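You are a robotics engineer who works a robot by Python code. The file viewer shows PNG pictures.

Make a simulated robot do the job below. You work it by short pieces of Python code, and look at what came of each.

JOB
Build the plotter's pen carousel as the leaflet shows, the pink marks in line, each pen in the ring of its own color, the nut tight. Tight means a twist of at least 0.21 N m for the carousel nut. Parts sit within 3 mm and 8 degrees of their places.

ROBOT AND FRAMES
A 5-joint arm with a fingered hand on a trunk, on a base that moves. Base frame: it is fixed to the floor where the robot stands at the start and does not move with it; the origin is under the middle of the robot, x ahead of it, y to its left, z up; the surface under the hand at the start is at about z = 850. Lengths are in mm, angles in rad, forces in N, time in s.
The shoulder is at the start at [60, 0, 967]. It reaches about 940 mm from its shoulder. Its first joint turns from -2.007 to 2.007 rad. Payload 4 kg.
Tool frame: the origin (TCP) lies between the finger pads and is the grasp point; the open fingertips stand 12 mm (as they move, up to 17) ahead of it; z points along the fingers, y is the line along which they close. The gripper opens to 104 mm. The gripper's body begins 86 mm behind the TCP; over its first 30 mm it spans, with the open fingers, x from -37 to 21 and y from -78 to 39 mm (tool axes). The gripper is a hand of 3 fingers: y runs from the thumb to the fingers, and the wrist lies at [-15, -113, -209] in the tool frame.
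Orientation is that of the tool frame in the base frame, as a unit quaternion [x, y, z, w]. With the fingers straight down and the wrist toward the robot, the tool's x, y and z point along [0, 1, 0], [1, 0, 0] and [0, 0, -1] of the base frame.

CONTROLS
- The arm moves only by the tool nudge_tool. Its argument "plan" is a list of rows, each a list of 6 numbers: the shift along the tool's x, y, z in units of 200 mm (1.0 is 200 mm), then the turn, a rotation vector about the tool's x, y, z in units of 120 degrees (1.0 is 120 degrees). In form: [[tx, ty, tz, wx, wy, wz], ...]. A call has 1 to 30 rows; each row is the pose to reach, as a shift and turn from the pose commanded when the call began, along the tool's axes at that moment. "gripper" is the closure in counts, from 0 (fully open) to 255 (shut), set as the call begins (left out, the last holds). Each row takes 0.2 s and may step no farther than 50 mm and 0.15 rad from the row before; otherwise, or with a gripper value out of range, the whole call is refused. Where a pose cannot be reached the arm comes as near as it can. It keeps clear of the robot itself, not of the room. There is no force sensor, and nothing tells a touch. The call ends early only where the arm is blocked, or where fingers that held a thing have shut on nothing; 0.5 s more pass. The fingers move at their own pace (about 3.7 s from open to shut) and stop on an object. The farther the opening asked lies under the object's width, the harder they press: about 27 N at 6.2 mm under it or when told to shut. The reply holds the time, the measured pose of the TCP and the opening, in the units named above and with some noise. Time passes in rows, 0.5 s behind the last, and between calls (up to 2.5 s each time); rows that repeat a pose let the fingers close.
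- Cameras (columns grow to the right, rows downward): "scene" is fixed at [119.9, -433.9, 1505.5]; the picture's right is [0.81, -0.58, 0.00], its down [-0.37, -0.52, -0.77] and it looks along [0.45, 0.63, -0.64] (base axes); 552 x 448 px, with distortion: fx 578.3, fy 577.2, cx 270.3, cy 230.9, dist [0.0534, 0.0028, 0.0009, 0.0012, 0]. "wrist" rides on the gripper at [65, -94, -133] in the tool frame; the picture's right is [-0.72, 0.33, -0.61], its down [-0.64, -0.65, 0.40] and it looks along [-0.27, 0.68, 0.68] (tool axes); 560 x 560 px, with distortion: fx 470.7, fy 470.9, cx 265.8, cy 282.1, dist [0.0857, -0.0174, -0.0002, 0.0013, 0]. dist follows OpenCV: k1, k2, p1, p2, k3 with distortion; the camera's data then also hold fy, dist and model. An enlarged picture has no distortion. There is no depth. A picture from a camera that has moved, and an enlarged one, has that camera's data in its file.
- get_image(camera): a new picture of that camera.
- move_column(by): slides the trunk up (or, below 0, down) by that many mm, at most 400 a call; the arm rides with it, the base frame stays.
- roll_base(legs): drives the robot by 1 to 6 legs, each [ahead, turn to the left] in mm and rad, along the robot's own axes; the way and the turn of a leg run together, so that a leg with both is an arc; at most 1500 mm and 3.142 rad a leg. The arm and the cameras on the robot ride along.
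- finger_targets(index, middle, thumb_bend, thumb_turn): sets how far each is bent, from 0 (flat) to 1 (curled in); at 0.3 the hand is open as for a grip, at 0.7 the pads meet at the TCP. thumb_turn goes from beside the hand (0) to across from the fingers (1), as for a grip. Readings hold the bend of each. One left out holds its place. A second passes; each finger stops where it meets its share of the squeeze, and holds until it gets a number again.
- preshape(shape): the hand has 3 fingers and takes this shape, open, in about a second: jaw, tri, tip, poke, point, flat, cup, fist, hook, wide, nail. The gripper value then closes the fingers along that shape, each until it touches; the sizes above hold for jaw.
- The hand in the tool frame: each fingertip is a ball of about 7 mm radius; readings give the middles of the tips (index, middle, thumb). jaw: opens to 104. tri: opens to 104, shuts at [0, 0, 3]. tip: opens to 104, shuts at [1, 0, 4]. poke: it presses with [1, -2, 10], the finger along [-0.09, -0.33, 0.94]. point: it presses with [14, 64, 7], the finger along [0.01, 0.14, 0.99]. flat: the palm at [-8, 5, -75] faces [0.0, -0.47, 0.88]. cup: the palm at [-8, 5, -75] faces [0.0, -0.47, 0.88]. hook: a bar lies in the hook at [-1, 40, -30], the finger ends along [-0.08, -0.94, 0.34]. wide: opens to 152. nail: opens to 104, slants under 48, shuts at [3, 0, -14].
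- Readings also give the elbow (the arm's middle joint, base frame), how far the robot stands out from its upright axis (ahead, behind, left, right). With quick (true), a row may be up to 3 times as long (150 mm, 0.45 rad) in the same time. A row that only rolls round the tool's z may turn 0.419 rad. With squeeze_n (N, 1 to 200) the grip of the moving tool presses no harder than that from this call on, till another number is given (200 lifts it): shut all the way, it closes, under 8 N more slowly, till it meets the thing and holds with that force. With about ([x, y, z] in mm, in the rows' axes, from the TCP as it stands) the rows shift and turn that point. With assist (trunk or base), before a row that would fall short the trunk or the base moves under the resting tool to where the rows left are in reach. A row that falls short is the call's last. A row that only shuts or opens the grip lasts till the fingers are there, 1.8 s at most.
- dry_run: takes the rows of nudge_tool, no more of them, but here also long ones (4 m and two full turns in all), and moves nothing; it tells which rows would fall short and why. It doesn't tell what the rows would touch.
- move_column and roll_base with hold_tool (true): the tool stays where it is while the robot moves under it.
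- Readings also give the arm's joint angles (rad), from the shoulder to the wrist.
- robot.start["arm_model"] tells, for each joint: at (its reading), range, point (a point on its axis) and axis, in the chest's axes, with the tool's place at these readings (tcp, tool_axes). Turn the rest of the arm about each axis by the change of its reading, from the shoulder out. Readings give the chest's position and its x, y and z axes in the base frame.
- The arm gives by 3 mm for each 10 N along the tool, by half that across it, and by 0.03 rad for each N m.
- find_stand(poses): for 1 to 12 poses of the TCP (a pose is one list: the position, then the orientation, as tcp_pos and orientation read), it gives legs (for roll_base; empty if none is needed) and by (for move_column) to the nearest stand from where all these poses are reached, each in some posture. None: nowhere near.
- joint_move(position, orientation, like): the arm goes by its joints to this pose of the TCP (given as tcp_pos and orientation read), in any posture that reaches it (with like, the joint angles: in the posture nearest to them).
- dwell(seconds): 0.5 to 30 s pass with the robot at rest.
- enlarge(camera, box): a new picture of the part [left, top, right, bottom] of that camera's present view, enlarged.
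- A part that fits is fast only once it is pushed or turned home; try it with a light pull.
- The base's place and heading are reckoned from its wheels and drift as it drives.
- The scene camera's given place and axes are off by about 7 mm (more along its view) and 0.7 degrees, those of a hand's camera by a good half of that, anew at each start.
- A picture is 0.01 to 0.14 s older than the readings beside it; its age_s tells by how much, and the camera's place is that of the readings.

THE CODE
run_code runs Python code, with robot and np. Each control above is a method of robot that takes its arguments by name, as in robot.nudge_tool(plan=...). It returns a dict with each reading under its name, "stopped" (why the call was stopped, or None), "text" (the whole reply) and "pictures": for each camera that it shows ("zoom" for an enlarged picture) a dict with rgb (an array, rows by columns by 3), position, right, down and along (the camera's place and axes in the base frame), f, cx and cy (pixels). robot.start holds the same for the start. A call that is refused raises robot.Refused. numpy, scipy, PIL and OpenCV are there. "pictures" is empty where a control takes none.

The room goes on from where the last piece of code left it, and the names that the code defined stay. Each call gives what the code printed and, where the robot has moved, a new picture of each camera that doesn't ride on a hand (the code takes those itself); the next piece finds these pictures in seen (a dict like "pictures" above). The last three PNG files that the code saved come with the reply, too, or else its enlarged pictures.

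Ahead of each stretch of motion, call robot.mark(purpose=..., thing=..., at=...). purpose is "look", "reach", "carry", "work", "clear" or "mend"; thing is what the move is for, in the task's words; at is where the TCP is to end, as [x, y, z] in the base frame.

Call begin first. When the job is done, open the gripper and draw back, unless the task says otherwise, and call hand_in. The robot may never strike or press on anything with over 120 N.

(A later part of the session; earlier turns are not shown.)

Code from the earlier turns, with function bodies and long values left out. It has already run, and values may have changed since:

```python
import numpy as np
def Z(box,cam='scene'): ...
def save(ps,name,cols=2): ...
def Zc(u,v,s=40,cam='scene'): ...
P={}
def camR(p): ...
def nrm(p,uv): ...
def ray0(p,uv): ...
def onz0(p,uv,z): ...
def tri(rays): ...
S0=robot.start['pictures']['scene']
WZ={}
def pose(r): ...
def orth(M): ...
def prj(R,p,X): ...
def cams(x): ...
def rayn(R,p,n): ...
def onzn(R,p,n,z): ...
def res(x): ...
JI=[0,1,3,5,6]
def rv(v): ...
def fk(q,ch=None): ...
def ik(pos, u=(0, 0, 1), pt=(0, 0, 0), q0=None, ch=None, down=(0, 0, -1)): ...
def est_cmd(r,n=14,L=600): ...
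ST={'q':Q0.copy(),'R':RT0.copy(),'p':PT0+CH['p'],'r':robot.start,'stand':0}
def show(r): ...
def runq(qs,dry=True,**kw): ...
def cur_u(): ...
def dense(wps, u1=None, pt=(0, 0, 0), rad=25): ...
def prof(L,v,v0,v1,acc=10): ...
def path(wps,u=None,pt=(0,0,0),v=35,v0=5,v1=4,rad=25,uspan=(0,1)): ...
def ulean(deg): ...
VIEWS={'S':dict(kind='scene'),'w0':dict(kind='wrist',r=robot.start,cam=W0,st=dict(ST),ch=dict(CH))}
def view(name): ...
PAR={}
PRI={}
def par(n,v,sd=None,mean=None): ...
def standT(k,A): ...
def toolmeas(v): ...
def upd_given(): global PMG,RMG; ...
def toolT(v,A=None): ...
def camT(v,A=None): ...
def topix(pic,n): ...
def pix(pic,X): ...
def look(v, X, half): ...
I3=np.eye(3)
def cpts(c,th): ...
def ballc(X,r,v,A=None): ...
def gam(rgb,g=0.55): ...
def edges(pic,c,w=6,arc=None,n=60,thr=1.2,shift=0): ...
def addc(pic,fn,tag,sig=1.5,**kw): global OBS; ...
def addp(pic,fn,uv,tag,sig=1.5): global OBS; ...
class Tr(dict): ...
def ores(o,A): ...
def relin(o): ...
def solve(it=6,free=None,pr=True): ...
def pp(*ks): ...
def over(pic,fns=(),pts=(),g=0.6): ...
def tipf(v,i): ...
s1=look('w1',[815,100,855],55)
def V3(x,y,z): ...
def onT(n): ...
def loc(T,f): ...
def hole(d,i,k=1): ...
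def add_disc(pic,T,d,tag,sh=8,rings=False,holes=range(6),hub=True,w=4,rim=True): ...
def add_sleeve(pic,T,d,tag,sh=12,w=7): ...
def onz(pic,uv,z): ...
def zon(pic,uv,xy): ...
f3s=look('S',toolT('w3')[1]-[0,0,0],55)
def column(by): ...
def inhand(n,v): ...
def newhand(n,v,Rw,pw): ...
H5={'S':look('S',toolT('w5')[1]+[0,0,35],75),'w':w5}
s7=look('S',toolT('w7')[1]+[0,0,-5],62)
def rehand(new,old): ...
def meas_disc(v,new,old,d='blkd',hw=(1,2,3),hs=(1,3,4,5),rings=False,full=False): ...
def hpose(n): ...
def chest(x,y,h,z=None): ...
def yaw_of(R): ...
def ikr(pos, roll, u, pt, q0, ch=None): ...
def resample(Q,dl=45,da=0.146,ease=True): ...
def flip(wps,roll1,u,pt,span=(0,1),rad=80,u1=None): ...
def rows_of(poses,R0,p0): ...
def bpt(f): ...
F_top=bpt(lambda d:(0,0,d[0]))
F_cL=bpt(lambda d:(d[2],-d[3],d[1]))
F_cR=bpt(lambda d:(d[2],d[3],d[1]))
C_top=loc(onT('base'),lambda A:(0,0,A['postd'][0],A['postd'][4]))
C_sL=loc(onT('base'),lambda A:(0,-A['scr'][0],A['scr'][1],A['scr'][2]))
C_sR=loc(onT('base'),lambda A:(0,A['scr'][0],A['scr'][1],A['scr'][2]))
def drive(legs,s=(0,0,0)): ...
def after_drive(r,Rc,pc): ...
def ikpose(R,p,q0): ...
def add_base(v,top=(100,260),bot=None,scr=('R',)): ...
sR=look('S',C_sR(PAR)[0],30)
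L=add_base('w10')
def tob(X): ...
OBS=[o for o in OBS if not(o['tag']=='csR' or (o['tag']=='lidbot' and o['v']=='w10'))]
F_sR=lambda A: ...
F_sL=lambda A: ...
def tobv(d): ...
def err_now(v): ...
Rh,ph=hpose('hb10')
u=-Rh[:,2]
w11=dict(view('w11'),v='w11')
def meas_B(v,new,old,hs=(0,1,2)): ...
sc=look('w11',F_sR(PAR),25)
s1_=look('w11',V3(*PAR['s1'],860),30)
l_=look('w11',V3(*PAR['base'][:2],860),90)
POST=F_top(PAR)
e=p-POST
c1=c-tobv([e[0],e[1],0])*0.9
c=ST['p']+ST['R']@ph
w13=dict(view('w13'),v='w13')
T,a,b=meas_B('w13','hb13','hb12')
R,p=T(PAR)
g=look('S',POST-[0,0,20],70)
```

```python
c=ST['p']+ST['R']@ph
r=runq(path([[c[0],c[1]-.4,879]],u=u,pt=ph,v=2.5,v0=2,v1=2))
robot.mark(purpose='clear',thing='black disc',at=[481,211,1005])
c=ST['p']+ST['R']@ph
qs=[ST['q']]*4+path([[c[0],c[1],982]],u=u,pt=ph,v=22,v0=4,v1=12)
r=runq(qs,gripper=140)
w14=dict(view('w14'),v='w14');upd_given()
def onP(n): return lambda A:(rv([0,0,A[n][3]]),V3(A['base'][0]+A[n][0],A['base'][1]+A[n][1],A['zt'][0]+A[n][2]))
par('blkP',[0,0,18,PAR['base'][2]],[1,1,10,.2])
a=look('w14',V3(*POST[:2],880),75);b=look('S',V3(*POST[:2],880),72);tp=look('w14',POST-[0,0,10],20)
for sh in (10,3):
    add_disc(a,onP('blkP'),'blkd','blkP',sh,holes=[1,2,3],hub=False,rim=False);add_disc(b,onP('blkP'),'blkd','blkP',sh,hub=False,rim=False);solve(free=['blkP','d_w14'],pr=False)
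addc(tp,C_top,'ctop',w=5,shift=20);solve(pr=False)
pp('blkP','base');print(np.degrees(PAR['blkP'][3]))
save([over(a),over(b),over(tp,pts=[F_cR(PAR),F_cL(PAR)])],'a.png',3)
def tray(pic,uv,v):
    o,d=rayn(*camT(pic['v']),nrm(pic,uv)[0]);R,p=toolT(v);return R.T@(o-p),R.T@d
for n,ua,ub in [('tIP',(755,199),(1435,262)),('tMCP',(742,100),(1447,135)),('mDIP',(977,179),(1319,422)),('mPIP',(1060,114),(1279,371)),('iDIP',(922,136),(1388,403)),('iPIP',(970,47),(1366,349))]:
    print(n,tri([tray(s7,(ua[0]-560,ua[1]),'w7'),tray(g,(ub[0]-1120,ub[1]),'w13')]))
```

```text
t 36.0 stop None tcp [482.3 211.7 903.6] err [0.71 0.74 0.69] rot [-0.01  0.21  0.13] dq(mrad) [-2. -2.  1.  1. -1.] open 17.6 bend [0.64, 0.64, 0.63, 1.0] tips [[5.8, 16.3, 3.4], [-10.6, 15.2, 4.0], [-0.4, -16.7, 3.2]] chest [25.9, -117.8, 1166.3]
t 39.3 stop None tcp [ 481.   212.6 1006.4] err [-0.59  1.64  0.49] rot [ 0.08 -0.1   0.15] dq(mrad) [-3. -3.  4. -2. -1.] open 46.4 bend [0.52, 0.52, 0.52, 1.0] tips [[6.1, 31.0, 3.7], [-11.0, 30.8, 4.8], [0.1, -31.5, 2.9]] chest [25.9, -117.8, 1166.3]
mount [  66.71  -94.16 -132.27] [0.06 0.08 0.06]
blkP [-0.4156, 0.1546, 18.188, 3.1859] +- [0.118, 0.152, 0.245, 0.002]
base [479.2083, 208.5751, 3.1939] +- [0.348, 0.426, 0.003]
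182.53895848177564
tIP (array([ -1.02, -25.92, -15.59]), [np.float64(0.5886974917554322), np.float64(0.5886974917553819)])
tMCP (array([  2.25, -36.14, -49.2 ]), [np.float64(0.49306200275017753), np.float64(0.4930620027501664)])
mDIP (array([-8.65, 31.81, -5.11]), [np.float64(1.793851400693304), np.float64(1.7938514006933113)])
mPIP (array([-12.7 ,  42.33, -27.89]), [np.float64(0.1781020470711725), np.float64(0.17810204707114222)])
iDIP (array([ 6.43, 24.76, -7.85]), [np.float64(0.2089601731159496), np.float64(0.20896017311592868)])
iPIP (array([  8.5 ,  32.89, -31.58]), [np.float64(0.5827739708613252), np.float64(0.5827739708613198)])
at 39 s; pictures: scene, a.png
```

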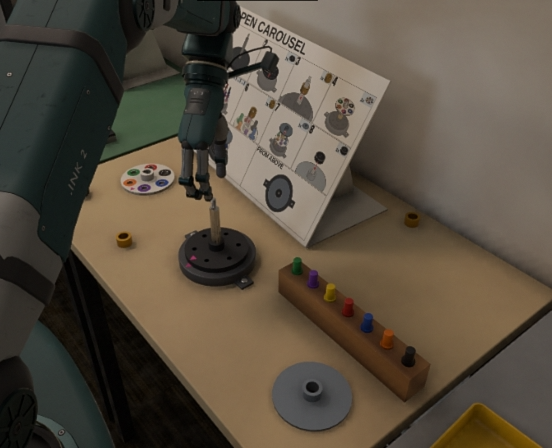

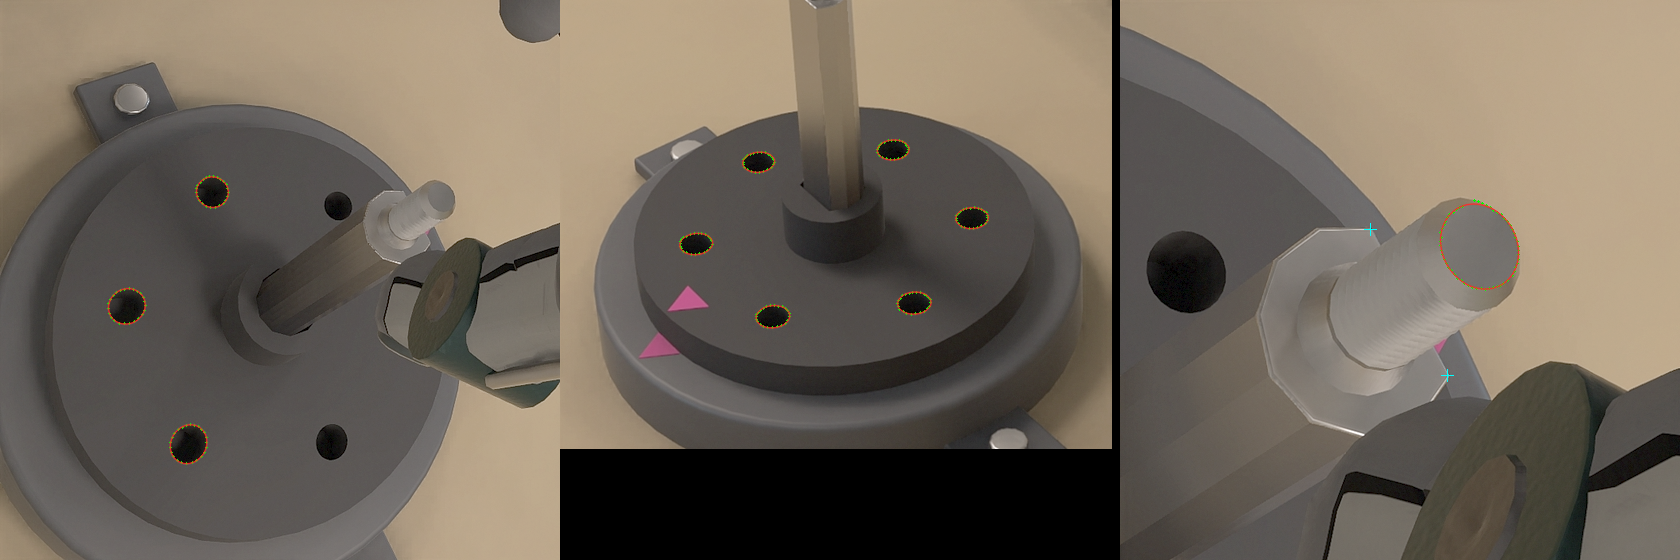

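```python
XP=dict(iPIP=8.5,iDIP=6.6,mPIP=-13,mDIP=-11,tIP=0,tMCP=1)
def onx(pic,uv,v,x):
    o,d=tray(pic,uv,v);return o+d*(x-o[0])/d[0]
for n,uv in dict(iPIP=(199,156),iDIP=(223,284),mPIP=(371,128),mDIP=(354,298)).items():print('open',n,onx(P['fing'],uv,'w0',XP[n]))
for n,uv in dict(tIP=(267,213),tMCP=(321,15)).items():print('open',n,onx(P['thumb'],uv,'w0',XP[n]))
for n,uv in dict(iDIP=(423,124),mDIP=(501,183),tIP=(130,233),tMCP=(146,107)).items():print('48',n,onx(f3s,uv,'w3',XP[n]))
for n,uv in dict(tMCP=(197,218),tIP=(216,306),mDIP=(341,325),mPIP=(410,248),iDIP=(283,278),iPIP=(326,203)).items():print('shut',n,onx(H5['S'],uv,'w5',XP[n]))
print('MCP',onx(g,(233,197),'w13',10),onx(g,(146,190),'w13',-14))
print('back edge',[onz(WZ['s2'],uv,850) for uv in [(140,0),(350,160),(558,322)]],[onz(s1,uv,850) for uv in[(0,5),(559,280)]],onz(WZ['corner'],(322,203),850))
print('leaflet top',onz(S0,(241,7),1120),tri([rayn(*camT('S'),nrm(S0,(389,80))[0]),rayn(*camT('w0'),nrm(WZ['leaf'],(507,236))[0])]),[onz(S0,uv,850) for uv in [(186,146),(307,247)]]);pp('s2','zt')
wl=look('S',[850,60,870],90);wr=Z([470,230,552,330]);wr['v']='S'
save([over(wl,g=.4),over(wr,g=.4)],'a.png')
```

```text
open iPIP [  8.5   46.11 -34.09]
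open iDIP [  6.6   53.78 -10.76]
open mPIP [-13.    62.13 -41.92]
open mDIP [-11.    66.68 -11.19]
open tIP [ -0.   -52.26 -20.48]
open tMCP [  1.   -42.92 -49.66]
48 iDIP [ 6.6  37.17 -8.86]
48 mDIP [-11.    44.43  -6.47]
48 tIP [  0.   -37.84 -14.64]
48 tMCP [  1.   -42.11 -51.46]
shut tMCP [  1.   -32.02 -50.42]
shut tIP [  0.   -17.11 -14.14]
shut mDIP [-11.    19.7   -3.98]
shut mPIP [-13.    33.18 -30.2 ]
shut iDIP [ 6.6  10.92 -9.36]
shut iPIP [  8.5   19.78 -32.88]
MCP [ 10.    28.65 -74.65] [-14.    28.44 -73.22]
back edge [array([851.11, 143.03, 850.  ]), array([853.99,  94.36, 850.  ]), array([856.28,  42.93, 850.  ])] [array([849.78, 166.04, 850.  ]), array([854.51,  50.23, 850.  ])] [ 865.77 -165.95  850.  ]
leaflet top [ 760.01  545.74 1120.  ] (array([ 760.41,  140.81, 1118.08]), [np.float64(0.20596780031427542), np.float64(0.2059678003146203)]) [array([618.06, 561.86, 850.  ]), array([620.05, 146.23, 850.  ])]
s2 [813.1895, 88.7267] +- [0.395, 0.387]
zt [849.7819] +- [0.525]
at 39 s; pictures: a.png
```

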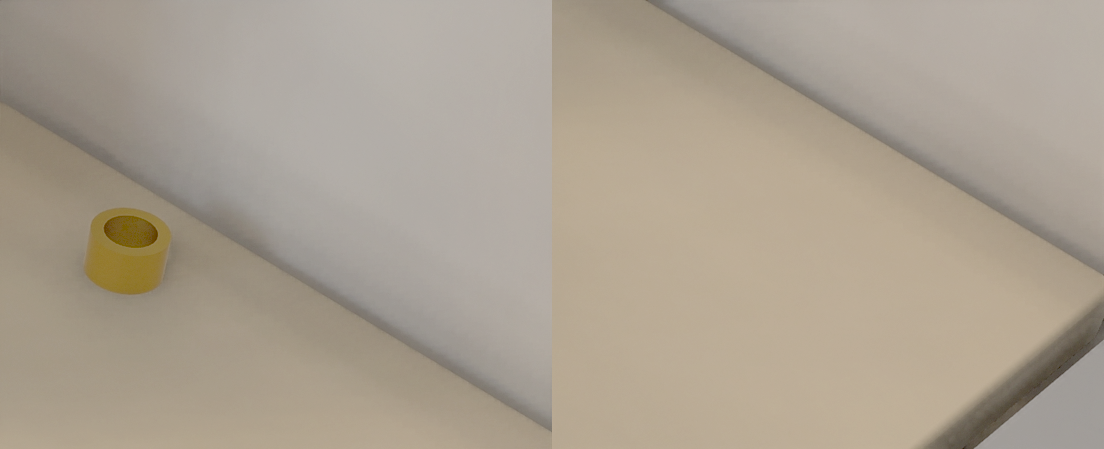

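```python
OP=[0,19,48,104]
HM=dict(iT=(6,[5,16,31,58.5],[4,3.7,4.1,3.5]),iD=(6.6,[11,24.8,37.2,53.8],[-9.4,-8.4,-8.9,-10.8]),iP=(8.5,[21,32,40,46],[-33,-32,-33,-34]),iM=(10,[28.6]*4,[-74.6]*4),
 mT=(-11.2,[5,16,31,59],[4,3.7,4.4,3.8]),mD=(-11.5,[20.5,31.8,44.4,66.7],[-4,-5.1,-6.5,-11.2]),mP=(-13,[33.2,42.3,52,62],[-29,-29,-33,-40]),mM=(-14,[28.5]*4,[-73]*4),
 tT=(0,[-8.5,-17,-31,-59],[3,2.5,3,2.4]),tD=(0,[-17,-26,-37.8,-52],[-14.5,-15.3,-15.5,-19]),tP=(1,[-32,-36,-41,-43],[-50]*4),tM=(2,[-48]*4,[-95]*4))
def hand(o):
    J={k:V3(x,np.interp(o,OP,y),np.interp(o,OP,z)) for k,(x,y,z) in HM.items()};S=[];N=[]
    def seg(a,b,r0,r1,n,nm):
        for t in np.linspace(0,1,n):S.append(np.r_[a+(b-a)*t,r0+(r1-r0)*t]);N.append(nm)
    ex=V3(1,0,0)
    for f in 'im':
        seg(J[f+'T'],J[f+'D'],7,7,4,f+'tip');seg(J[f+'D'],J[f+'P'],7.5,8,6,f+'mid');seg(J[f+'P'],J[f+'M'],8.5,10,8,f+'prox')
        seg(J[f+'D']-2.5*ex,J[f+'D']+2.5*ex,7.8,7.8,2,f+'DIP');seg(J[f+'P']-2.5*ex,J[f+'P']+2.5*ex,8.8,8.8,2,f+'PIP')
        seg(J[f+'M'],J[f+'M']+[-4,-60,-50],13,22,6,'palm')
    seg(J['tT'],J['tD'],8,8,4,'ttip');seg(J['tD']-3*ex,J['tD']+3*ex,8.7,8.7,2,'tIP');seg(J['tD'],J['tP'],8.5,9,7,'tprox');seg(J['tP'],J['tM'],11.5,19,6,'thenar')
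    seg(V3(-15,-55,-132),V3(-15,-113,-209),38,55,4,'wrist');seg(V3(66,-112,-145),V3(66,-120,-160),20,15,2,'cam');seg(V3(60,-110,-145),V3(15,-70,-135),8,8,4,'bracket')
    return np.array(S),N
LO=V3(620,146,850);LU=V3(760.4,141,1118)-LO;LH=np.linalg.norm(LU);LU/=LH;LV=V3(-2,416,0);LV-=LU*(LV@LU);LW=np.linalg.norm(LV);LV/=LW
def d_cyl(X,c,r,z0,z1):
    a=np.hypot(X[:,0]-c[0],X[:,1]-c[1])-r;b=np.maximum(z0-X[:,2],X[:,2]-z1)
    return np.hypot(np.maximum(a,0),np.maximum(b,0))+np.minimum(np.maximum(a,b),0)
def d_leaf(X):
    d=X-LO;a=np.clip(d@LU,0,LH);b=np.clip(d@LV,0,LW);return np.linalg.norm(d-np.outer(a,LU)-np.outer(b,LV),axis=1)
OB={'wall':lambda X:-(X[:,:2]-[854,94])@np.array([.9988,.0477]),'leaf':d_leaf,'table':lambda X:X[:,2]-850,
    'post':lambda X:np.minimum(d_cyl(X,POST,8,850,956.5),d_cyl(X,POST,4,850,975.6)),'base':lambda X:d_cyl(X,POST,64,850,878)}
PENXY={n:PAR['Xred'][:2]+(i-3)*(PAR['Xblue'][:2]-PAR['Xyellow'][:2])/2 for i,n in enumerate(['green','purple','yellow','red','blue','orange','black'])}
for n in PENXY: OB['pen_'+n]=(lambda c:lambda X:d_cyl(X,c,6,850,921))(PENXY[n].copy())
def clear(qs,o,skip=(),top=4,pr=True):
    out={};Rb,pb_=standT(ST['stand'],PAR)
    for i,q in enumerate(qs):
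        S,N=hand(o[i] if np.ndim(o) else o);R,p=fk(q);X=(S[:,:3]@R.T+p)@Rb.T+pb_
        for k,f in OB.items():
            if k in skip: continue
            d=f(X)-S[:,3];j=d.argmin()
            if k not in out or d[j]<out[k][0]: out[k]=(round(float(d[j]),1),N[j],i)
    L=sorted(out.items(),key=lambda t:t[1][0])[:top]
    if pr:print(L)
    return L
def uu(lean=0,pitch=0):
    # pitch>0: fingers point further outward (wrist lower)
    a,b=np.radians(lean),np.radians(pitch);return V3(np.sin(a),-np.sin(b)*np.cos(a),np.cos(a)*np.cos(b))
S2=V3(*PAR['s2'],850);GS=V3(-2.6,37.5,4)
qg=ik(tob(S2+[0,0,10]),uu(0,3),GS,[-.3,1,1,.5,0]);print(qg);clear([qg],104)
qa=ik(tob(S2+[-6,-2,40]),uu(0,3),GS,qg);endp=fk(qa)[1]
qs=flip([[520,150,1035],[640,50,1020],endp+[-25,-7,35],endp],qa[4],u,(0,0,0),span=(0.03,.85),u1=uu(0,3))
print(len(qs));clear(qs,np.clip(46+np.arange(len(qs))*6,0,104))
print(robot.dry_run(plan=rows_of([fk(q) for q in qs[:30]],ST['R'],ST['p']))['text'])
```

```text
[-0.32  1.1   1.25  0.09 -0.  ]
[('table', (-1.5, 'ttip', 0)), ('wall', (3.1, 'mDIP', 0)), ('leaf', (37.7, 'cam', 0)), ('pen_green', (115.2, 'cam', 0))]
27
[('wall', (9.1, 'mDIP', 26)), ('leaf', (18.4, 'mPIP', 18)), ('table', (28.5, 'ttip', 26)), ('post', (34.9, 'mtip', 0))]
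every row is in reach
fingertips at the last pose, as now bent (base frame): [[800.0, 97.0, 890.0], [804.0, 81.0, 890.0], [741.0, 75.0, 887.0]]
at 39 s; pictures: scene
```

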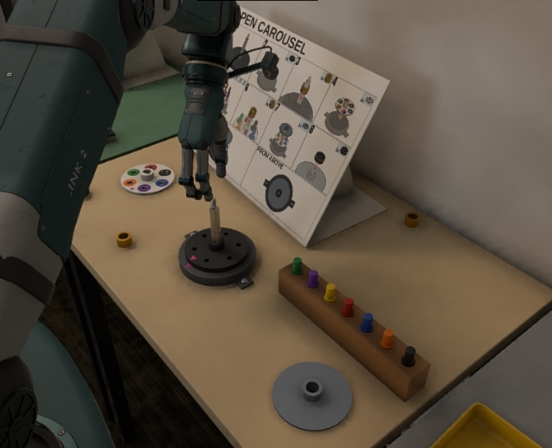

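```python
qg=ik(tob(S2+[0,0,10]),uu(0,0),GS,[-.3,1,1,.5,0]);clear([qg],104)
qa=ik(tob(S2+[-4,-1,34]),uu(0,0),GS,qg);endp=fk(qa)[1]
qs=flip([[515,140,1030],[630,30,1010],endp+[-25,-9,35],endp],qa[4],u,(0,0,0),span=(0.03,.85),u1=uu(0,0))
qs=qs[:-1]+[qs[-2]*.35+qs[-1]*.65,qs[-1]]
print(len(qs));clear(qs,np.clip(46+np.arange(len(qs))*6,0,104))
robot.mark(purpose='reach',thing='first sleeve',at=[float(t) for t in fk(qg)[1].round()])
r=runq(qs,gripper=0)
w15=dict(view('w15'),v='w15');upd_given()
a=look('w15',S2+[0,0,10],35);add_sleeve(a,onT('s2'),'s2d','s2',20)
b=look('S',S2+[0,0,25],55);solve(pr=False);pp('stand1','d_w15');print(err_now('w15'),[tipf('w15',i)(PAR)-S2 for i in range(3)])
save([over(w15),over(a),over(b,[ballc(tipf('w15',i)(PAR),7,'S') for i in range(3)])],'a.png',3)
```

```text
[('wall', (2.2, 'mDIP', 0)), ('table', (3.2, 'mtip', 0)), ('leaf', (34.2, 'cam', 0)), ('pen_green', (126.0, 'cam', 0))]
28
[('wall', (6.3, 'mDIP', 27)), ('table', (27.2, 'mtip', 27)), ('leaf', (31.3, 'mPIP', 18)), ('post', (35.6, 'mtip', 0))]
t 45.4 stop None tcp [772.5  84.  887.7] err [-1.3   0.03 -0.3 ] rot [-0.11  0.23  0.14] dq(mrad) [-1. -1.  3.  3.  0.] open 95.3 bend [0.32, 0.3, 0.34, 0.97] tips [[6.9, 58.8, 1.8], [-11.1, 59.3, 3.9], [0.3, -58.5, 0.8]] chest [25.9, -118.0, 1166.3]
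mount [  64.52  -92.74 -131.35] [-0.04  0.13  0.13]
stand1 [-2.3085, -1.9204, -0.0025] +- [0.419, 0.876, 0.001]
d_w15 [0.0, 0.0004, 0.0, -0.4417, -0.0897, -0.4521] +- [0.001, 0.001, 0.001, 0.402, 0.423, 0.325]
[-0.88 -0.25 -0.95] [array([12.43, 13.44, 35.32]), array([17.76, -3.82, 32.74]), array([-98.88, -24.  ,  36.44])]
at 46 s; pictures: scene, a.png
```

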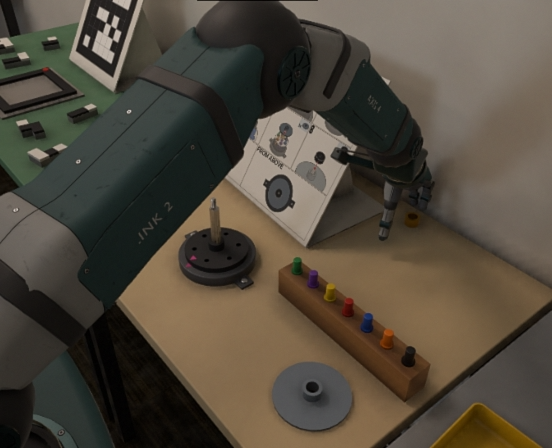

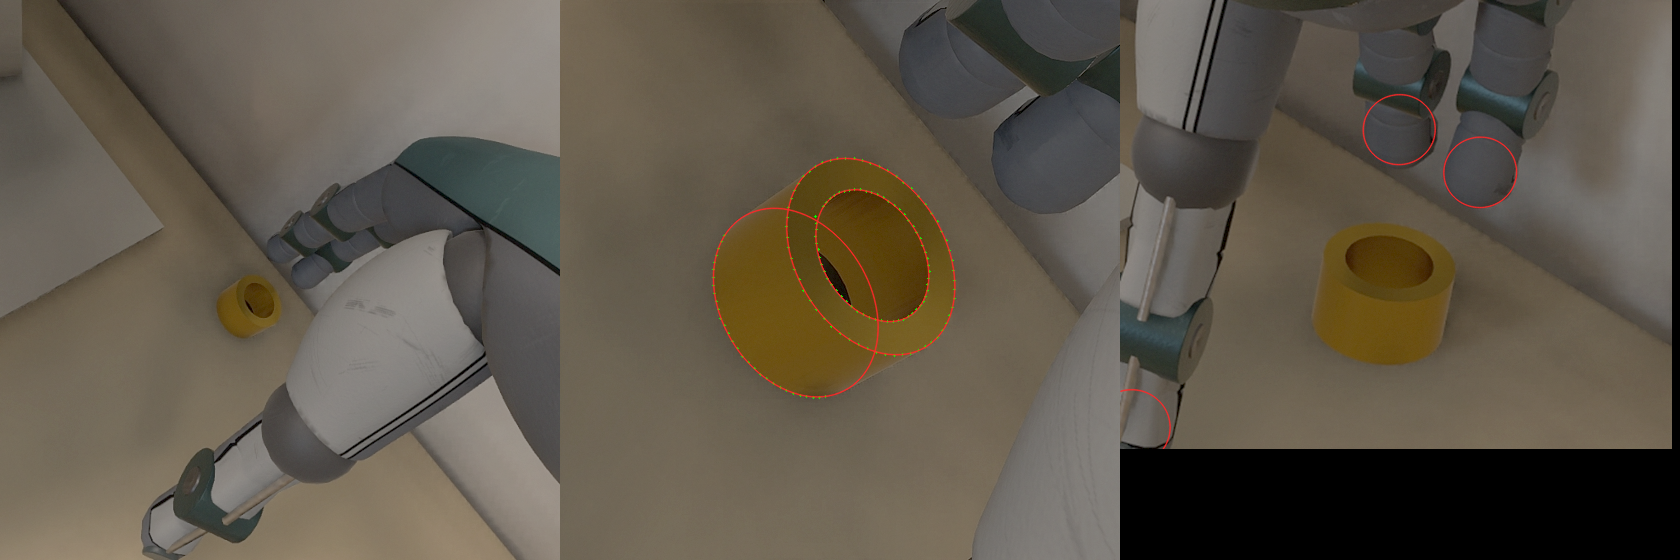

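```python
r=runq(path([tob(S2+[.7,.2,25]),tob(S2+[.7,.2,10.3])],u=uu(),pt=GS,v=7,v0=4,v1=2,rad=5))
r=runq([ST['q']]*17,gripper=255,squeeze_n=12)
w16=dict(view('w16'),v='w16');upd_given()
def meas_sleeve(v,n,d='s2d',old=None,scene=True):
    if old: rehand(n,old)
    else:
        R,p=toolT(v);ft=np.array(VIEWS[v]['r']['fingertips']);c=p+R@V3(-2.7,(ft[:2,1].mean()+ft[2,1])/2+1,0);newhand(n,v,I3,V3(c[0],c[1],850))
    T=inhand(n,v);a=look(v,T(PAR)[1]+[0,0,8],30);b=look('S',T(PAR)[1]+[0,0,8],35)
    return T,a,b
T,a,b=meas_sleeve('w16','hs16')
def slv(T,d='s2d'): return [loc(T,lambda A:(0,0,16,13)),loc(T,lambda A:(0,0,16,8.68)),loc(T,lambda A:(0,0,0,13))]
save([over(a,slv(T)),over(b,slv(T))],'a.png')
```

```text
t 48.7 stop None tcp [777.8  85.7 863.5] err [-1.32  0.27 -0.8 ] rot [-0.09  0.07  0.14] dq(mrad) [-1. -4.  7. -1.  0.] open 95.3 bend [0.32, 0.3, 0.34, 0.97] tips [[6.9, 58.8, 1.8], [-11.1, 59.3, 3.9], [0.3, -58.5, 0.8]] chest [26.0, -117.9, 1166.3]
t 55.5 stop None tcp [777.7  85.6 863.3] err [-1.42  0.17 -1.  ] rot [-0.09  0.07  0.14] dq(mrad) [-1. -4.  7. -1.  0.] open 14.2 bend [0.71, 0.64, 0.62, 1.0] tips [[6.9, 5.3, 2.9], [-12.4, 14.3, 4.1], [0.5, -18.3, 3.9]] chest [26.0, -117.9, 1166.3]
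mount [  64.08  -93.21 -132.03] [0.08 0.11 0.12]
at 56 s; pictures: scene, a.png
```

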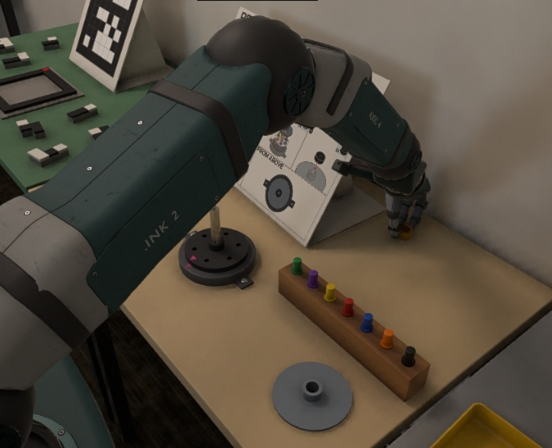

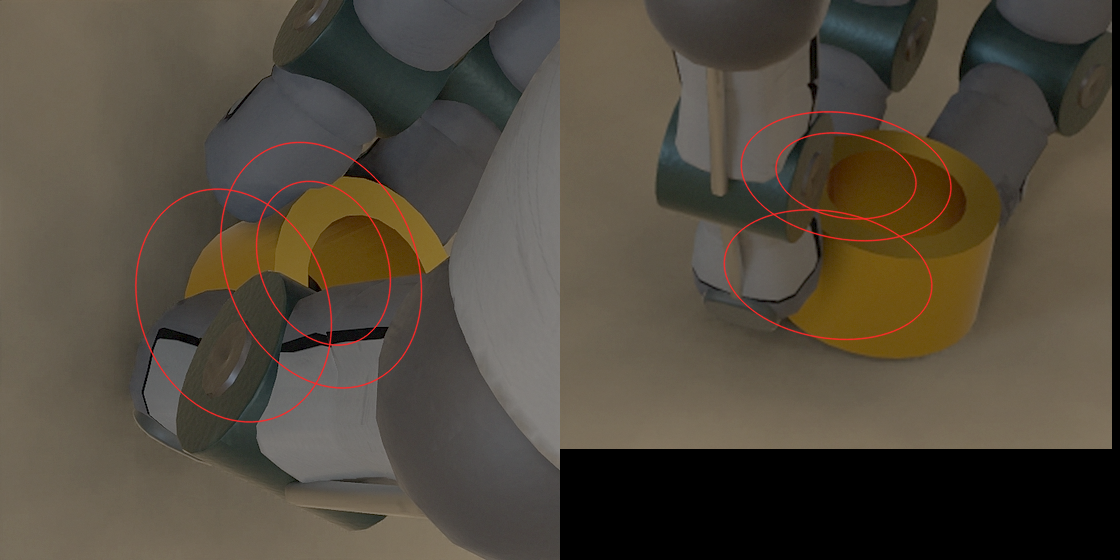

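```python
def fit_sleeve(T,a,b,n,v,shs=(14,4),arcw=None):
    fo,fi,fb=slv(T)
    for sh in shs:
        for pic,arcs in((a,arcw or dict(o=(-170,-40),i=(-170,-40),b=(-70,-10))),(b,dict(o=(-20,170),i=(-20,200),b=(-45,80)))):
            if pic is None: continue
            for k,f in zip('oib',(fo,fi,fb)): addc(pic,f,n+k,w=sh+3,arc=arcs[k],n=30,thr=.8)
        solve(free=[n,'d_'+v],pr=False)
    pp(n);R,p=T(PAR);print('part',p,'axis',np.degrees(R[:2,2]))
PAR['hs16'][3:5]=[-10,-3];PRI['hs16']=(PAR['hs16'].copy(),np.array([.03]*3+[6]*3))
fit_sleeve(T,a,b,'hs16','w16')
robot.mark(purpose='carry',thing='first sleeve',at=[481,211,906])
r=runq(path([ST['p']+[0,0,12],ST['p']+[-8,-4,25]],u=uu(),v=8,v0=3,v1=7))
w17=dict(view('w17'),v='w17');upd_given()
T2,a2,b2=meas_sleeve('w17','hs17',old='hs16');fit_sleeve(T2,a2,b2,'hs17','w17')
save([over(a),over(b),over(a2),over(b2)],'a.png')
```

```text
hs16 [0.0163, 0.0235, -0.0, -9.0626, -2.8692, 13.5575] +- [0.009, 0.005, 0.03, 0.192, 0.403, 0.464]
part [775.89  71.88 850.01] axis [ 1.26 -1.05]
t 56.7 stop None tcp [770.3  81.6 888.8] err [-0.82  0.17 -0.5 ] rot [-0.09  0.07  0.28] dq(mrad) [-1. -2.  2.  2. -3.] open 14.4 bend [0.71, 0.64, 0.62, 1.0] tips [[6.9, 5.3, 2.9], [-12.2, 15.1, 3.5], [-0.5, -16.6, 2.6]] chest [25.9, -117.9, 1166.3]
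mount [  64.68  -92.01 -132.83] [-0.01 -0.02  0.19]
hs17 [0.0308, 0.03, -0.0002, -9.3215, -2.1795, 13.7615] +- [0.009, 0.005, 0.1, 0.184, 0.395, 0.451]
part [769.46  67.95 875.47] axis [ 2.1  -1.15]
at 57 s; pictures: scene, a.png
```

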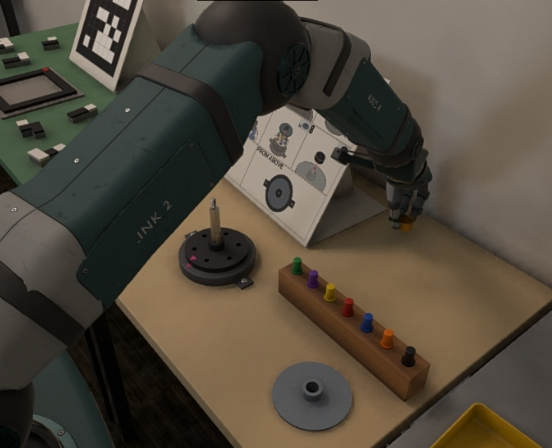

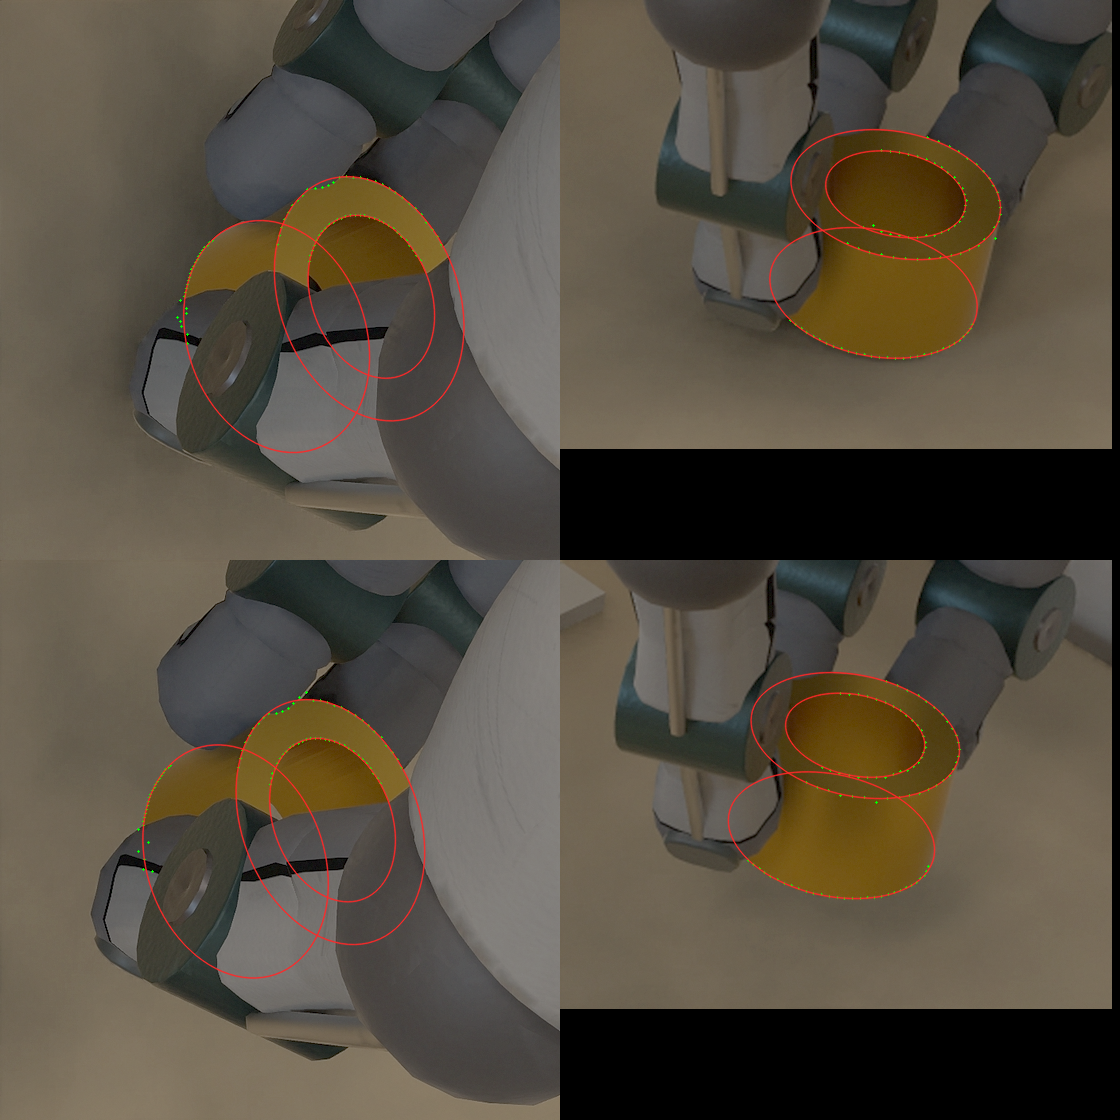

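```python
POST=F_top(PAR);Rh,ph=hpose('hs17');u=-Rh[:,2]
qs=path([tob([690,50,950]),tob([520,160,1005]),tob(POST+[0,0,22]),tob(POST+[0,0,-6])],u=u,pt=ph,v=38,v0=8,v1=2,rad=70,uspan=(0.1,.8))
print(len(qs));L=clear(qs,15,skip=['table']);assert L[0][1][0]>3
r=runq(qs)
w18=dict(view('w18'),v='w18');upd_given()
T,a,b=meas_sleeve('w18','hs18',old='hs17');fit_sleeve(T,a,b,'hs18','w18')
c=look('w18',V3(*POST[:2],880),75)
save([over(w18),over(a),over(b),over(c,[loc(onP('blkP'),hole('blkd',i)) for i in range(5)])],'a.png')
print(T(PAR)[1]-POST,err_now('w18'),[pix(c,loc(onP('blkP'),hole('blkd',i))(PAR)[0]) for i in range(6)])
```

```text
14
[('post', (5.3, 'ttip', 13)), ('leaf', (37.6, 'iPIP', 4)), ('wall', (43.0, 'mPIP', 0)), ('pen_green', (81.2, 'ttip', 6))]
t 59.9 stop None tcp [474.5 220.3 983. ] err [-1.17  0.02 -0.27] rot [0.08 0.2  0.02] dq(mrad) [-3. -1.  1.  4.  5.] open 12.8 bend [0.71, 0.64, 0.62, 1.0] tips [[6.0, 4.6, 1.4], [-12.2, 15.1, 3.5], [-0.5, -16.6, 2.6]] chest [26.0, -117.9, 1166.3]
mount [  63.8   -92.6  -131.17] [0.1  0.01 0.14]
hs18 [0.0401, 0.042, -0.0001, -9.2015, -2.5253, 13.7031] +- [0.008, 0.005, 0.1, 0.188, 0.394, 0.455]
part [478.31 208.5  969.24] axis [ 1.03 -0.2 ]
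[-0.76 -0.23 -6.5 ] [-0.38 -0.1  -0.53] [array([[156.1, 436.3]]), array([[292.02, 456.98]]), array([[366.14, 345.9 ]]), array([[327.07, 224.6 ]]), array([[212.51, 189.13]]), array([[116.28, 287.09]])]
at 60 s; pictures: scene, a.png
```

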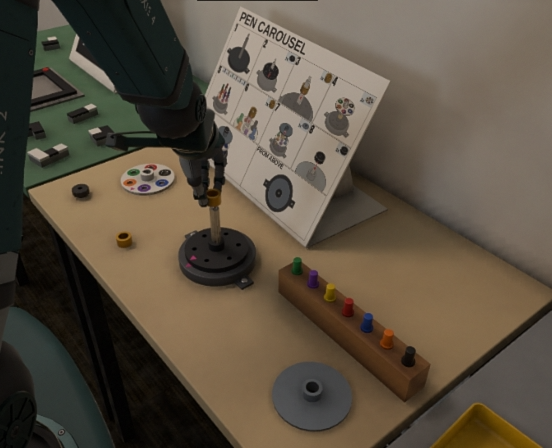

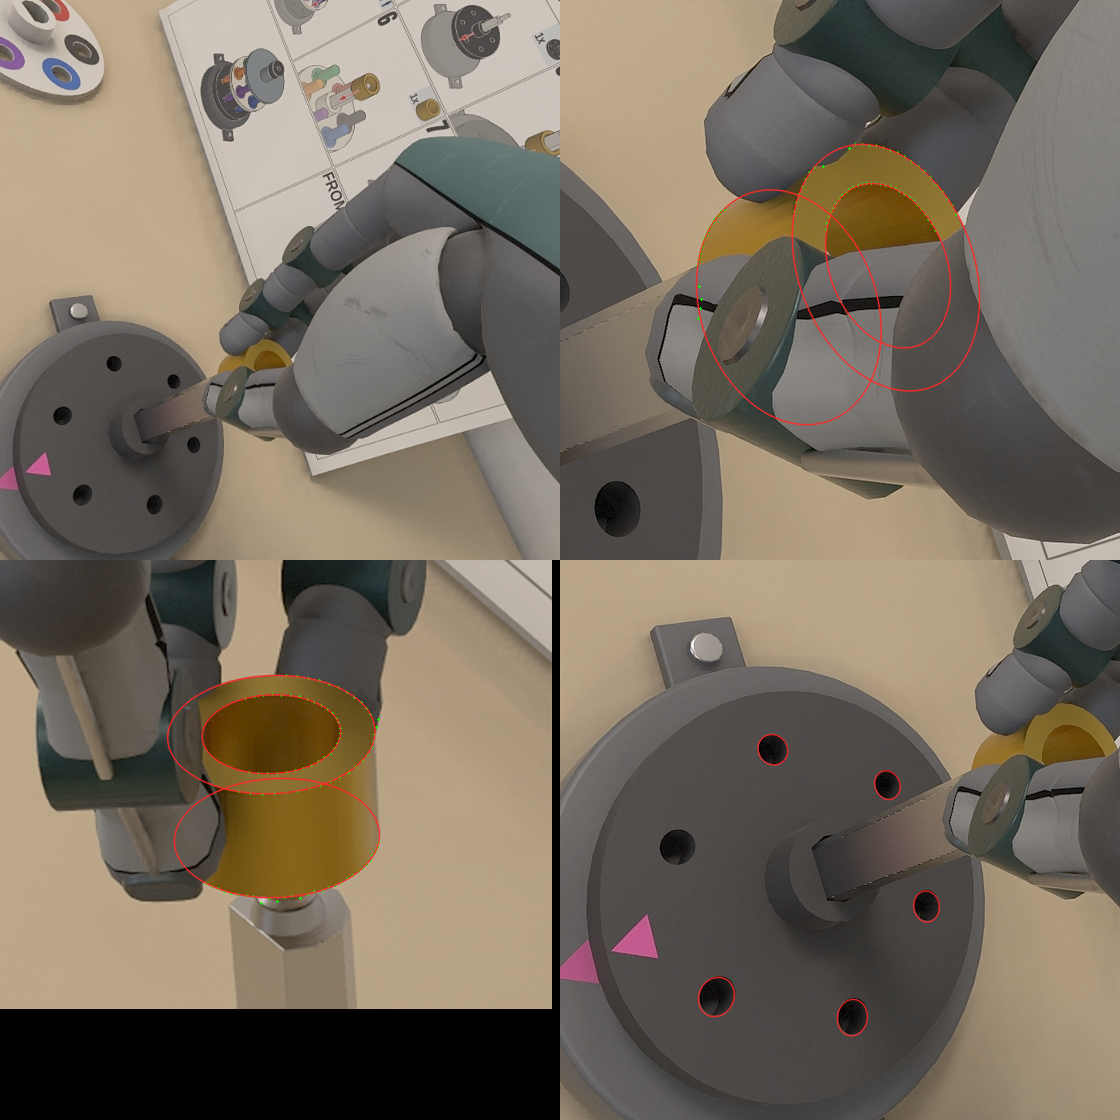

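```python
add_disc(c,onP('blkP'),'blkd','blkP',5,hub=False,rim=False)
wv=look('w18',V3(*PAR['wht'][:2],858),60);add_disc(wv,onT('wht'),'whtd','wht',15,holes=[0,1,2],rings=True,rim=False)
solve(pr=False);pp('wht','whtd','stand1')
POST=F_top(PAR);e=T(PAR)[1]-POST;print(e)
Rh,ph=hpose('hs18');u=-Rh[:,2]
cc=ST['p']+ST['R']@ph;c1=cc-tobv([e[0],e[1],0])+[.3,0,0]
r=runq(path([c1+[0,0,-5],c1+[0,0,-19]],u=u,pt=ph,v=3,v0=2,v1=2,rad=1,uspan=(0,.3)))
w19=dict(view('w19'),v='w19');upd_given()
T,a,b=meas_sleeve('w19','hs19',old='hs18');fit_sleeve(T,a,b,'hs19','w19');print(T(PAR)[1]-POST,err_now('w19'))
save([over(a),over(b),over(wv),Zc(310,88,40)],'a.png')
```

```text
wht [491.2258, 488.6193, 3.5468] +- [0.65, 0.516, 0.002]
whtd [35.9034, 6.5554, 51.765, 7.9839, 13.0357, 21.6118, 12.6536] +- [0.057, 0.078, 0.164, 0.099, 0.078, 0.141, 0.042]
stand1 [-2.4826, -1.564, -0.003] +- [0.338, 0.755, 0.001]
[-0.87 -0.36 -6.4 ]
t 61.6 stop None tcp [476.8 221.1 964.9] err [0.3  0.49 0.74] rot [ 0.1   0.14 -0.14] dq(mrad) [ 0.  1. -4.  5.  6.] open 12.5 bend [0.71, 0.64, 0.62, 1.0] tips [[5.5, 4.9, 3.0], [-11.3, 13.5, 3.6], [1.3, -17.1, 3.5]] chest [26.0, -117.9, 1166.3]
mount [  63.63  -92.01 -131.3 ] [0.08 0.13 0.03]
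hs19 [0.0414, 0.039, -0.0002, -9.4965, -2.6919, 13.7349] +- [0.009, 0.005, 0.1, 0.198, 0.408, 0.474]
part [481.12 209.25 951.16] axis [0.08 0.14]
[  1.96   0.36 -24.65] [1.26 0.48 0.43]
at 62 s; pictures: scene, a.png
```

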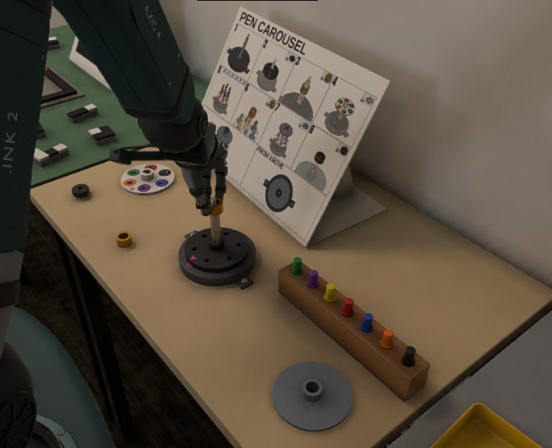

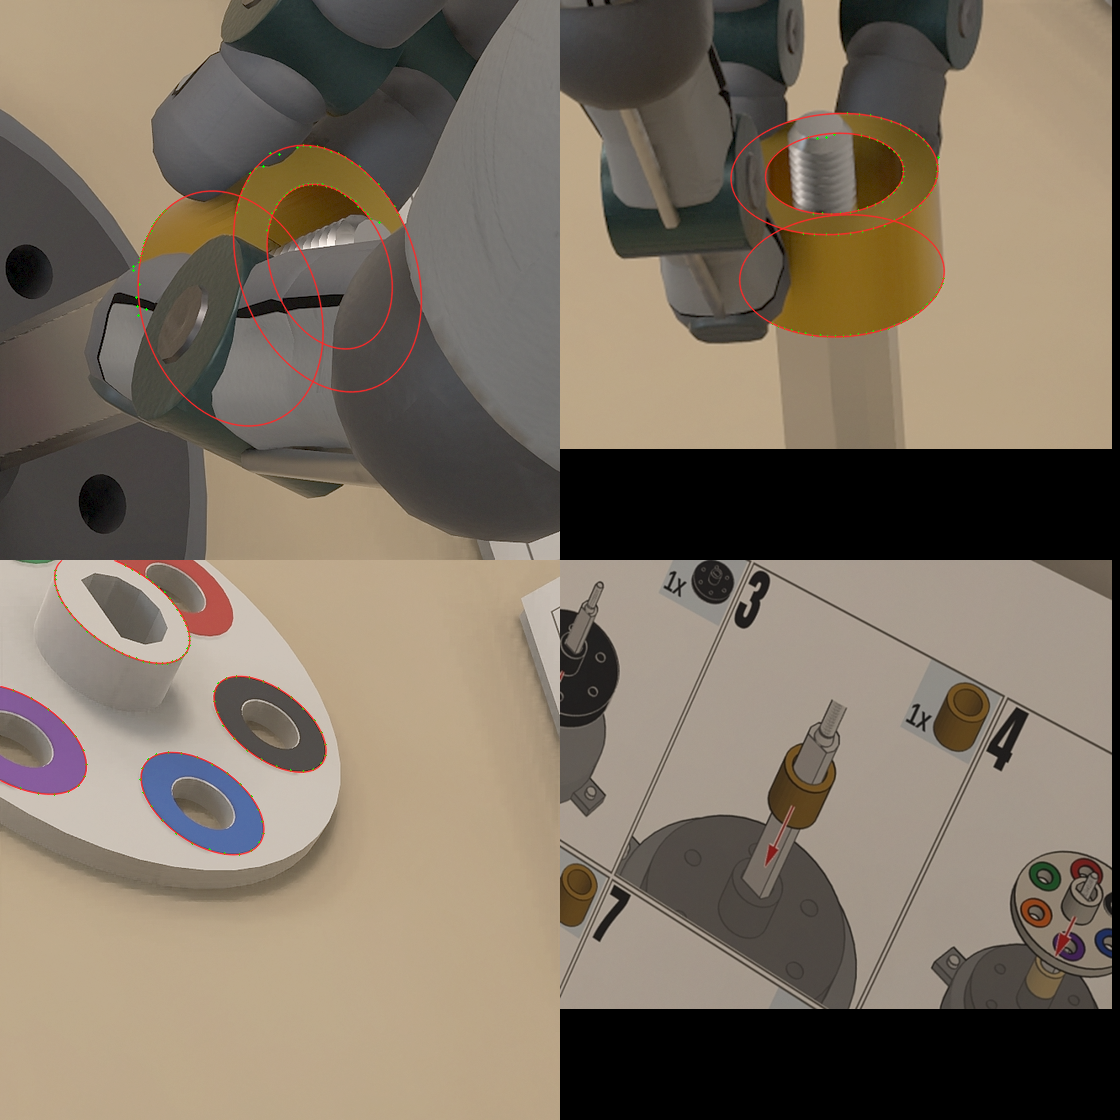

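```python
cc=ST['p']+ST['R']@ph;c1=cc+[-1.2,-.2,0]
r=runq(path([c1+[0,0,-6],[c1[0],c1[1],893]],u=u,pt=ph,v=9,v0=3,v1=2))
robot.mark(purpose='clear',thing='first sleeve',at=[476,220,1000])
cc=ST['p']+ST['R']@ph
r=runq([ST['q']]*4+path([[cc[0],cc[1],985]],u=u,pt=ph,v=25,v0=5,v1=15),gripper=160)
w20=dict(view('w20'),v='w20');upd_given()
b=look('S',V3(*POST[:2],895),72);par('s2P',[0,0,42,0],[2,2,10,.01]);add_sleeve(b,onP('s2P'),'s2d','s2P',4,w=4)
OBS=[o for o in OBS if o['tag']!='s2Pi'];solve(free=['s2P']);pp('s2P')
save([over(w20),over(b,[loc(onP('blkP'),hole('blkd',i)) for i in range(6)])],'a.png')
WH=V3(*PAR['wht'][:2],850)
for ln in (-7,0,7):
    qa=ik(tob(WH+[0,0,18]),uu(ln),(-2,0,4),ST['q']);qb=ik(tob(POST),uu(ln),(-2,0,4),ST['q']);print(ln,qa,np.degrees(PAR['wht'][2])+yaw_of(fk(qb)[0])-yaw_of(fk(qa)[0]))
for v,V in VIEWS.items():
    if v!='S' and V['st']['stand']==1: print(v,err_now(v),((np.array(V['r']['joint angles'])[JI]-V['st']['q'])*1000).round(1),np.round(V['st']['q'],4).tolist())
```

```text
t 63.3 stop None tcp [476.2 221.2 907. ] err [0.91 0.79 0.48] rot [ 0.25  0.2  -0.2 ] dq(mrad) [-3. -1. -1.  2.  8.] open 13.2 bend [0.71, 0.64, 0.62, 1.0] tips [[5.3, 5.2, 2.2], [-11.3, 13.5, 3.6], [0.1, -17.1, 3.1]] chest [26.0, -117.8, 1166.3]
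t 66.3 stop None tcp [472.9 219.9 998.9] err [-2.39 -0.51  0.38] rot [ 0.25  0.2  -0.2 ] dq(mrad) [-3. -3.  5. -1.  8.] open 39.4 bend [0.55, 0.55, 0.54, 1.0] tips [[5.7, 26.0, 4.3], [-11.0, 27.4, 4.1], [0.1, -27.4, 2.8]] chest [26.2, -118.5, 1167.7]
mount [  64.54  -91.91 -131.05] [ 0.03 -0.11  0.  ]
big: []
s2P [0.1942, -0.749, 42.0782, 0.0] +- [0.891, 1.597, 1.528, 0.01]
-7 [-1.01  1.13  1.15  0.21  0.2 ] 186.2180818241464
0 [-1.02  1.14  1.12  0.24  0.  ] 186.457823478859
7 [-1.03  1.13  1.12  0.23 -0.2 ] 186.71472617644284
w10 [0.76 0.47 0.33] [-0.6 -0.1 -2.   1.7  1.8] [-0.7814, 0.9901, 0.932, 1.8973, -2.9198]
w11 [ 0.71 -0.13 -0.61] [-0.2 -1.8  3.1 -2.8 -2.6] [-0.7888, 0.9808, 1.0629, 1.7538, -2.9734]
w12 [ 0.94 -0.3   0.23] [ 0.9 -1.3  0.4 -1.5 -2.6] [-0.7899, 0.9993, 1.0726, 1.7255, -2.9734]
w13 [0.62 0.91 0.32] [-2.1 -0.8 -0.4  0.8  1.4] [-0.7899, 1.1128, 1.0584, 1.6262, -2.9734]
w14 [ 0.52  0.22 -0.  ] [-2.7 -2.6  3.5 -2.3 -0.6] [-0.7893, 0.9556, 1.0645, 1.7773, -2.9734]
w15 [-0.92 -0.15 -0.89] [-1.3 -1.1  2.6  2.7  0. ] [-0.3197, 1.0521, 1.2384, 0.2053, -0.0]
w16 [-0.82 -0.14 -0.64] [-1.3 -3.8  7.3 -1.3  0. ] [-0.3197, 1.1158, 1.1867, 0.1933, -0.0]
w17 [ 0.04 -0.02 -0.  ] [-0.7 -2.4  1.8  1.8 -3. ] [-0.3173, 1.0404, 1.2582, 0.1972, -0.0]
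w18 [-0.59 -0.25 -0.18] [-2.7 -1.   1.1  3.8  4.9] [-0.7443, 0.413, 2.1369, -0.0838, -0.0489]
w19 [1.23 0.47 0.44] [ 0.2  0.6 -4.1  4.6  5.6] [-0.7452, 0.4604, 2.1421, -0.1456, -0.0686]
w20 [-1.15 -0.16  0.07] [-2.6 -3.4  5.2 -0.7  7.6] [-0.7464, 0.3754, 2.1398, -0.0583, -0.0686]
at 66 s; pictures: scene, a.png
```

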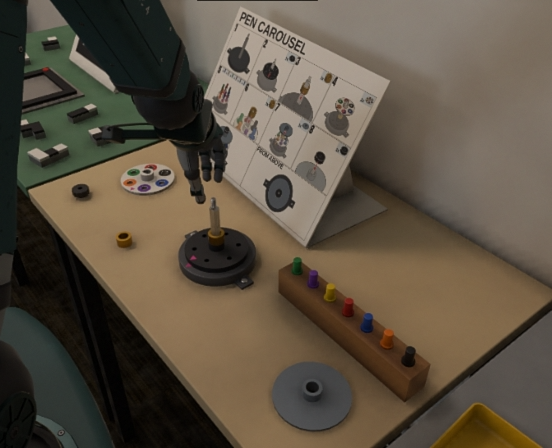

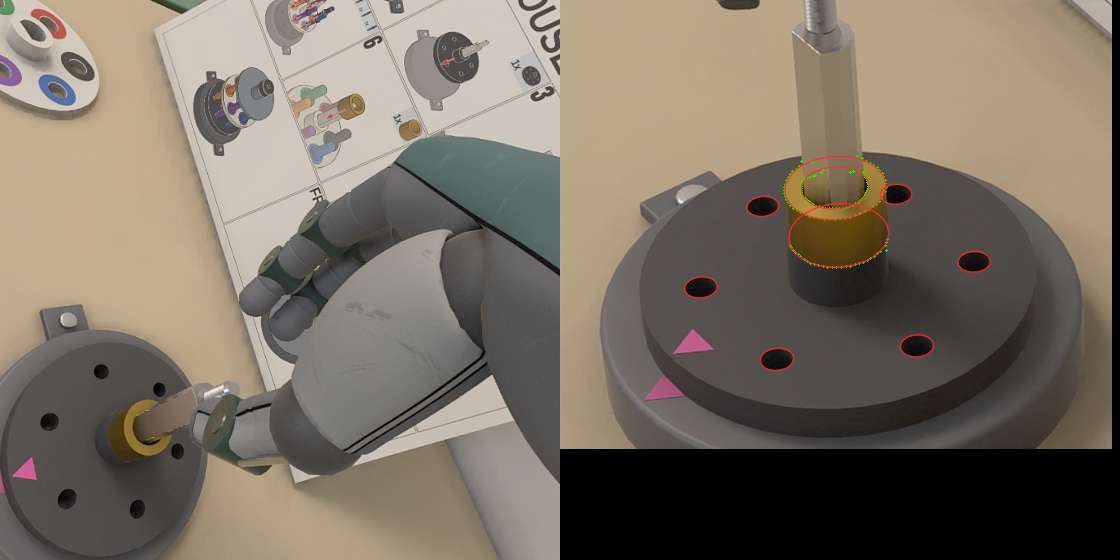

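```python
GP=V3(-2,0,4)
robot.mark(purpose='reach',thing='colour disc',at=[float(t) for t in tob(WH+[0,0,21]).round()])
qs=path([tob([480,280,1000]),tob(WH+[-3,-15,95]),tob(WH+[0,0,60]),tob(WH+[0,0,38])],u=uu(),pt=GP,v=38,v0=10,v1=4,rad=50)
print(len(qs));L=clear(qs,39,skip=['table']);assert L[0][1][0]>5
r=runq(qs)
w21=dict(view('w21'),v='w21');upd_given()
a=look('w21',WH+[0,0,10],65);print([pix(a,loc(onT('wht'),hole('whtd',i))(PAR)[0]) for i in range(6)])
add_disc(a,onT('wht'),'whtd','wht',12,holes=[4,5],rings=True,rim=False,hub=False);solve(pr=False);pp('wht','d_w21')
print(err_now('w21'))
save([over(w21),over(a,[loc(onT('wht'),lambda A:(0,0,22,13))])],'a.png')
```

```text
12
[('post', (20.5, 'ttip', 0)), ('leaf', (98.1, 'mDIP', 11)), ('base', (107.2, 'ttip', 3)), ('pen_green', (167.6, 'ttip', 0))]
t 69.2 stop None tcp [489.1 492.5 893.3] err [-1.51 -0.27  1.3 ] rot [ 0.08 -0.14  0.15] dq(mrad) [-1. -5.  8. -5. -5.] open 39.4 bend [0.55, 0.55, 0.54, 1.0] tips [[5.7, 26.0, 4.3], [-11.0, 27.4, 4.1], [0.1, -27.4, 2.8]] chest [26.4, -118.1, 1167.7]
mount [  62.78  -93.53 -131.42] [ 0.03 -0.04 -0.04]
[array([[195.25, 425.23]]), array([[340.1 , 432.64]]), array([[394.07, 306.11]]), array([[333.53, 179.04]]), array([[209.23, 147.08]]), array([[124.32, 262.48]])]
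wht [491.155, 489.0864, 3.5464] +- [0.58, 0.448, 0.002]
d_w21 [0.0, -0.0002, 0.0002, 0.2308, -0.6328, 0.2552] +- [0.001, 0.001, 0.001, 0.375, 0.37, 0.386]
[-0.19 -1.29  1.14]
at 69 s; pictures: scene, a.png
```

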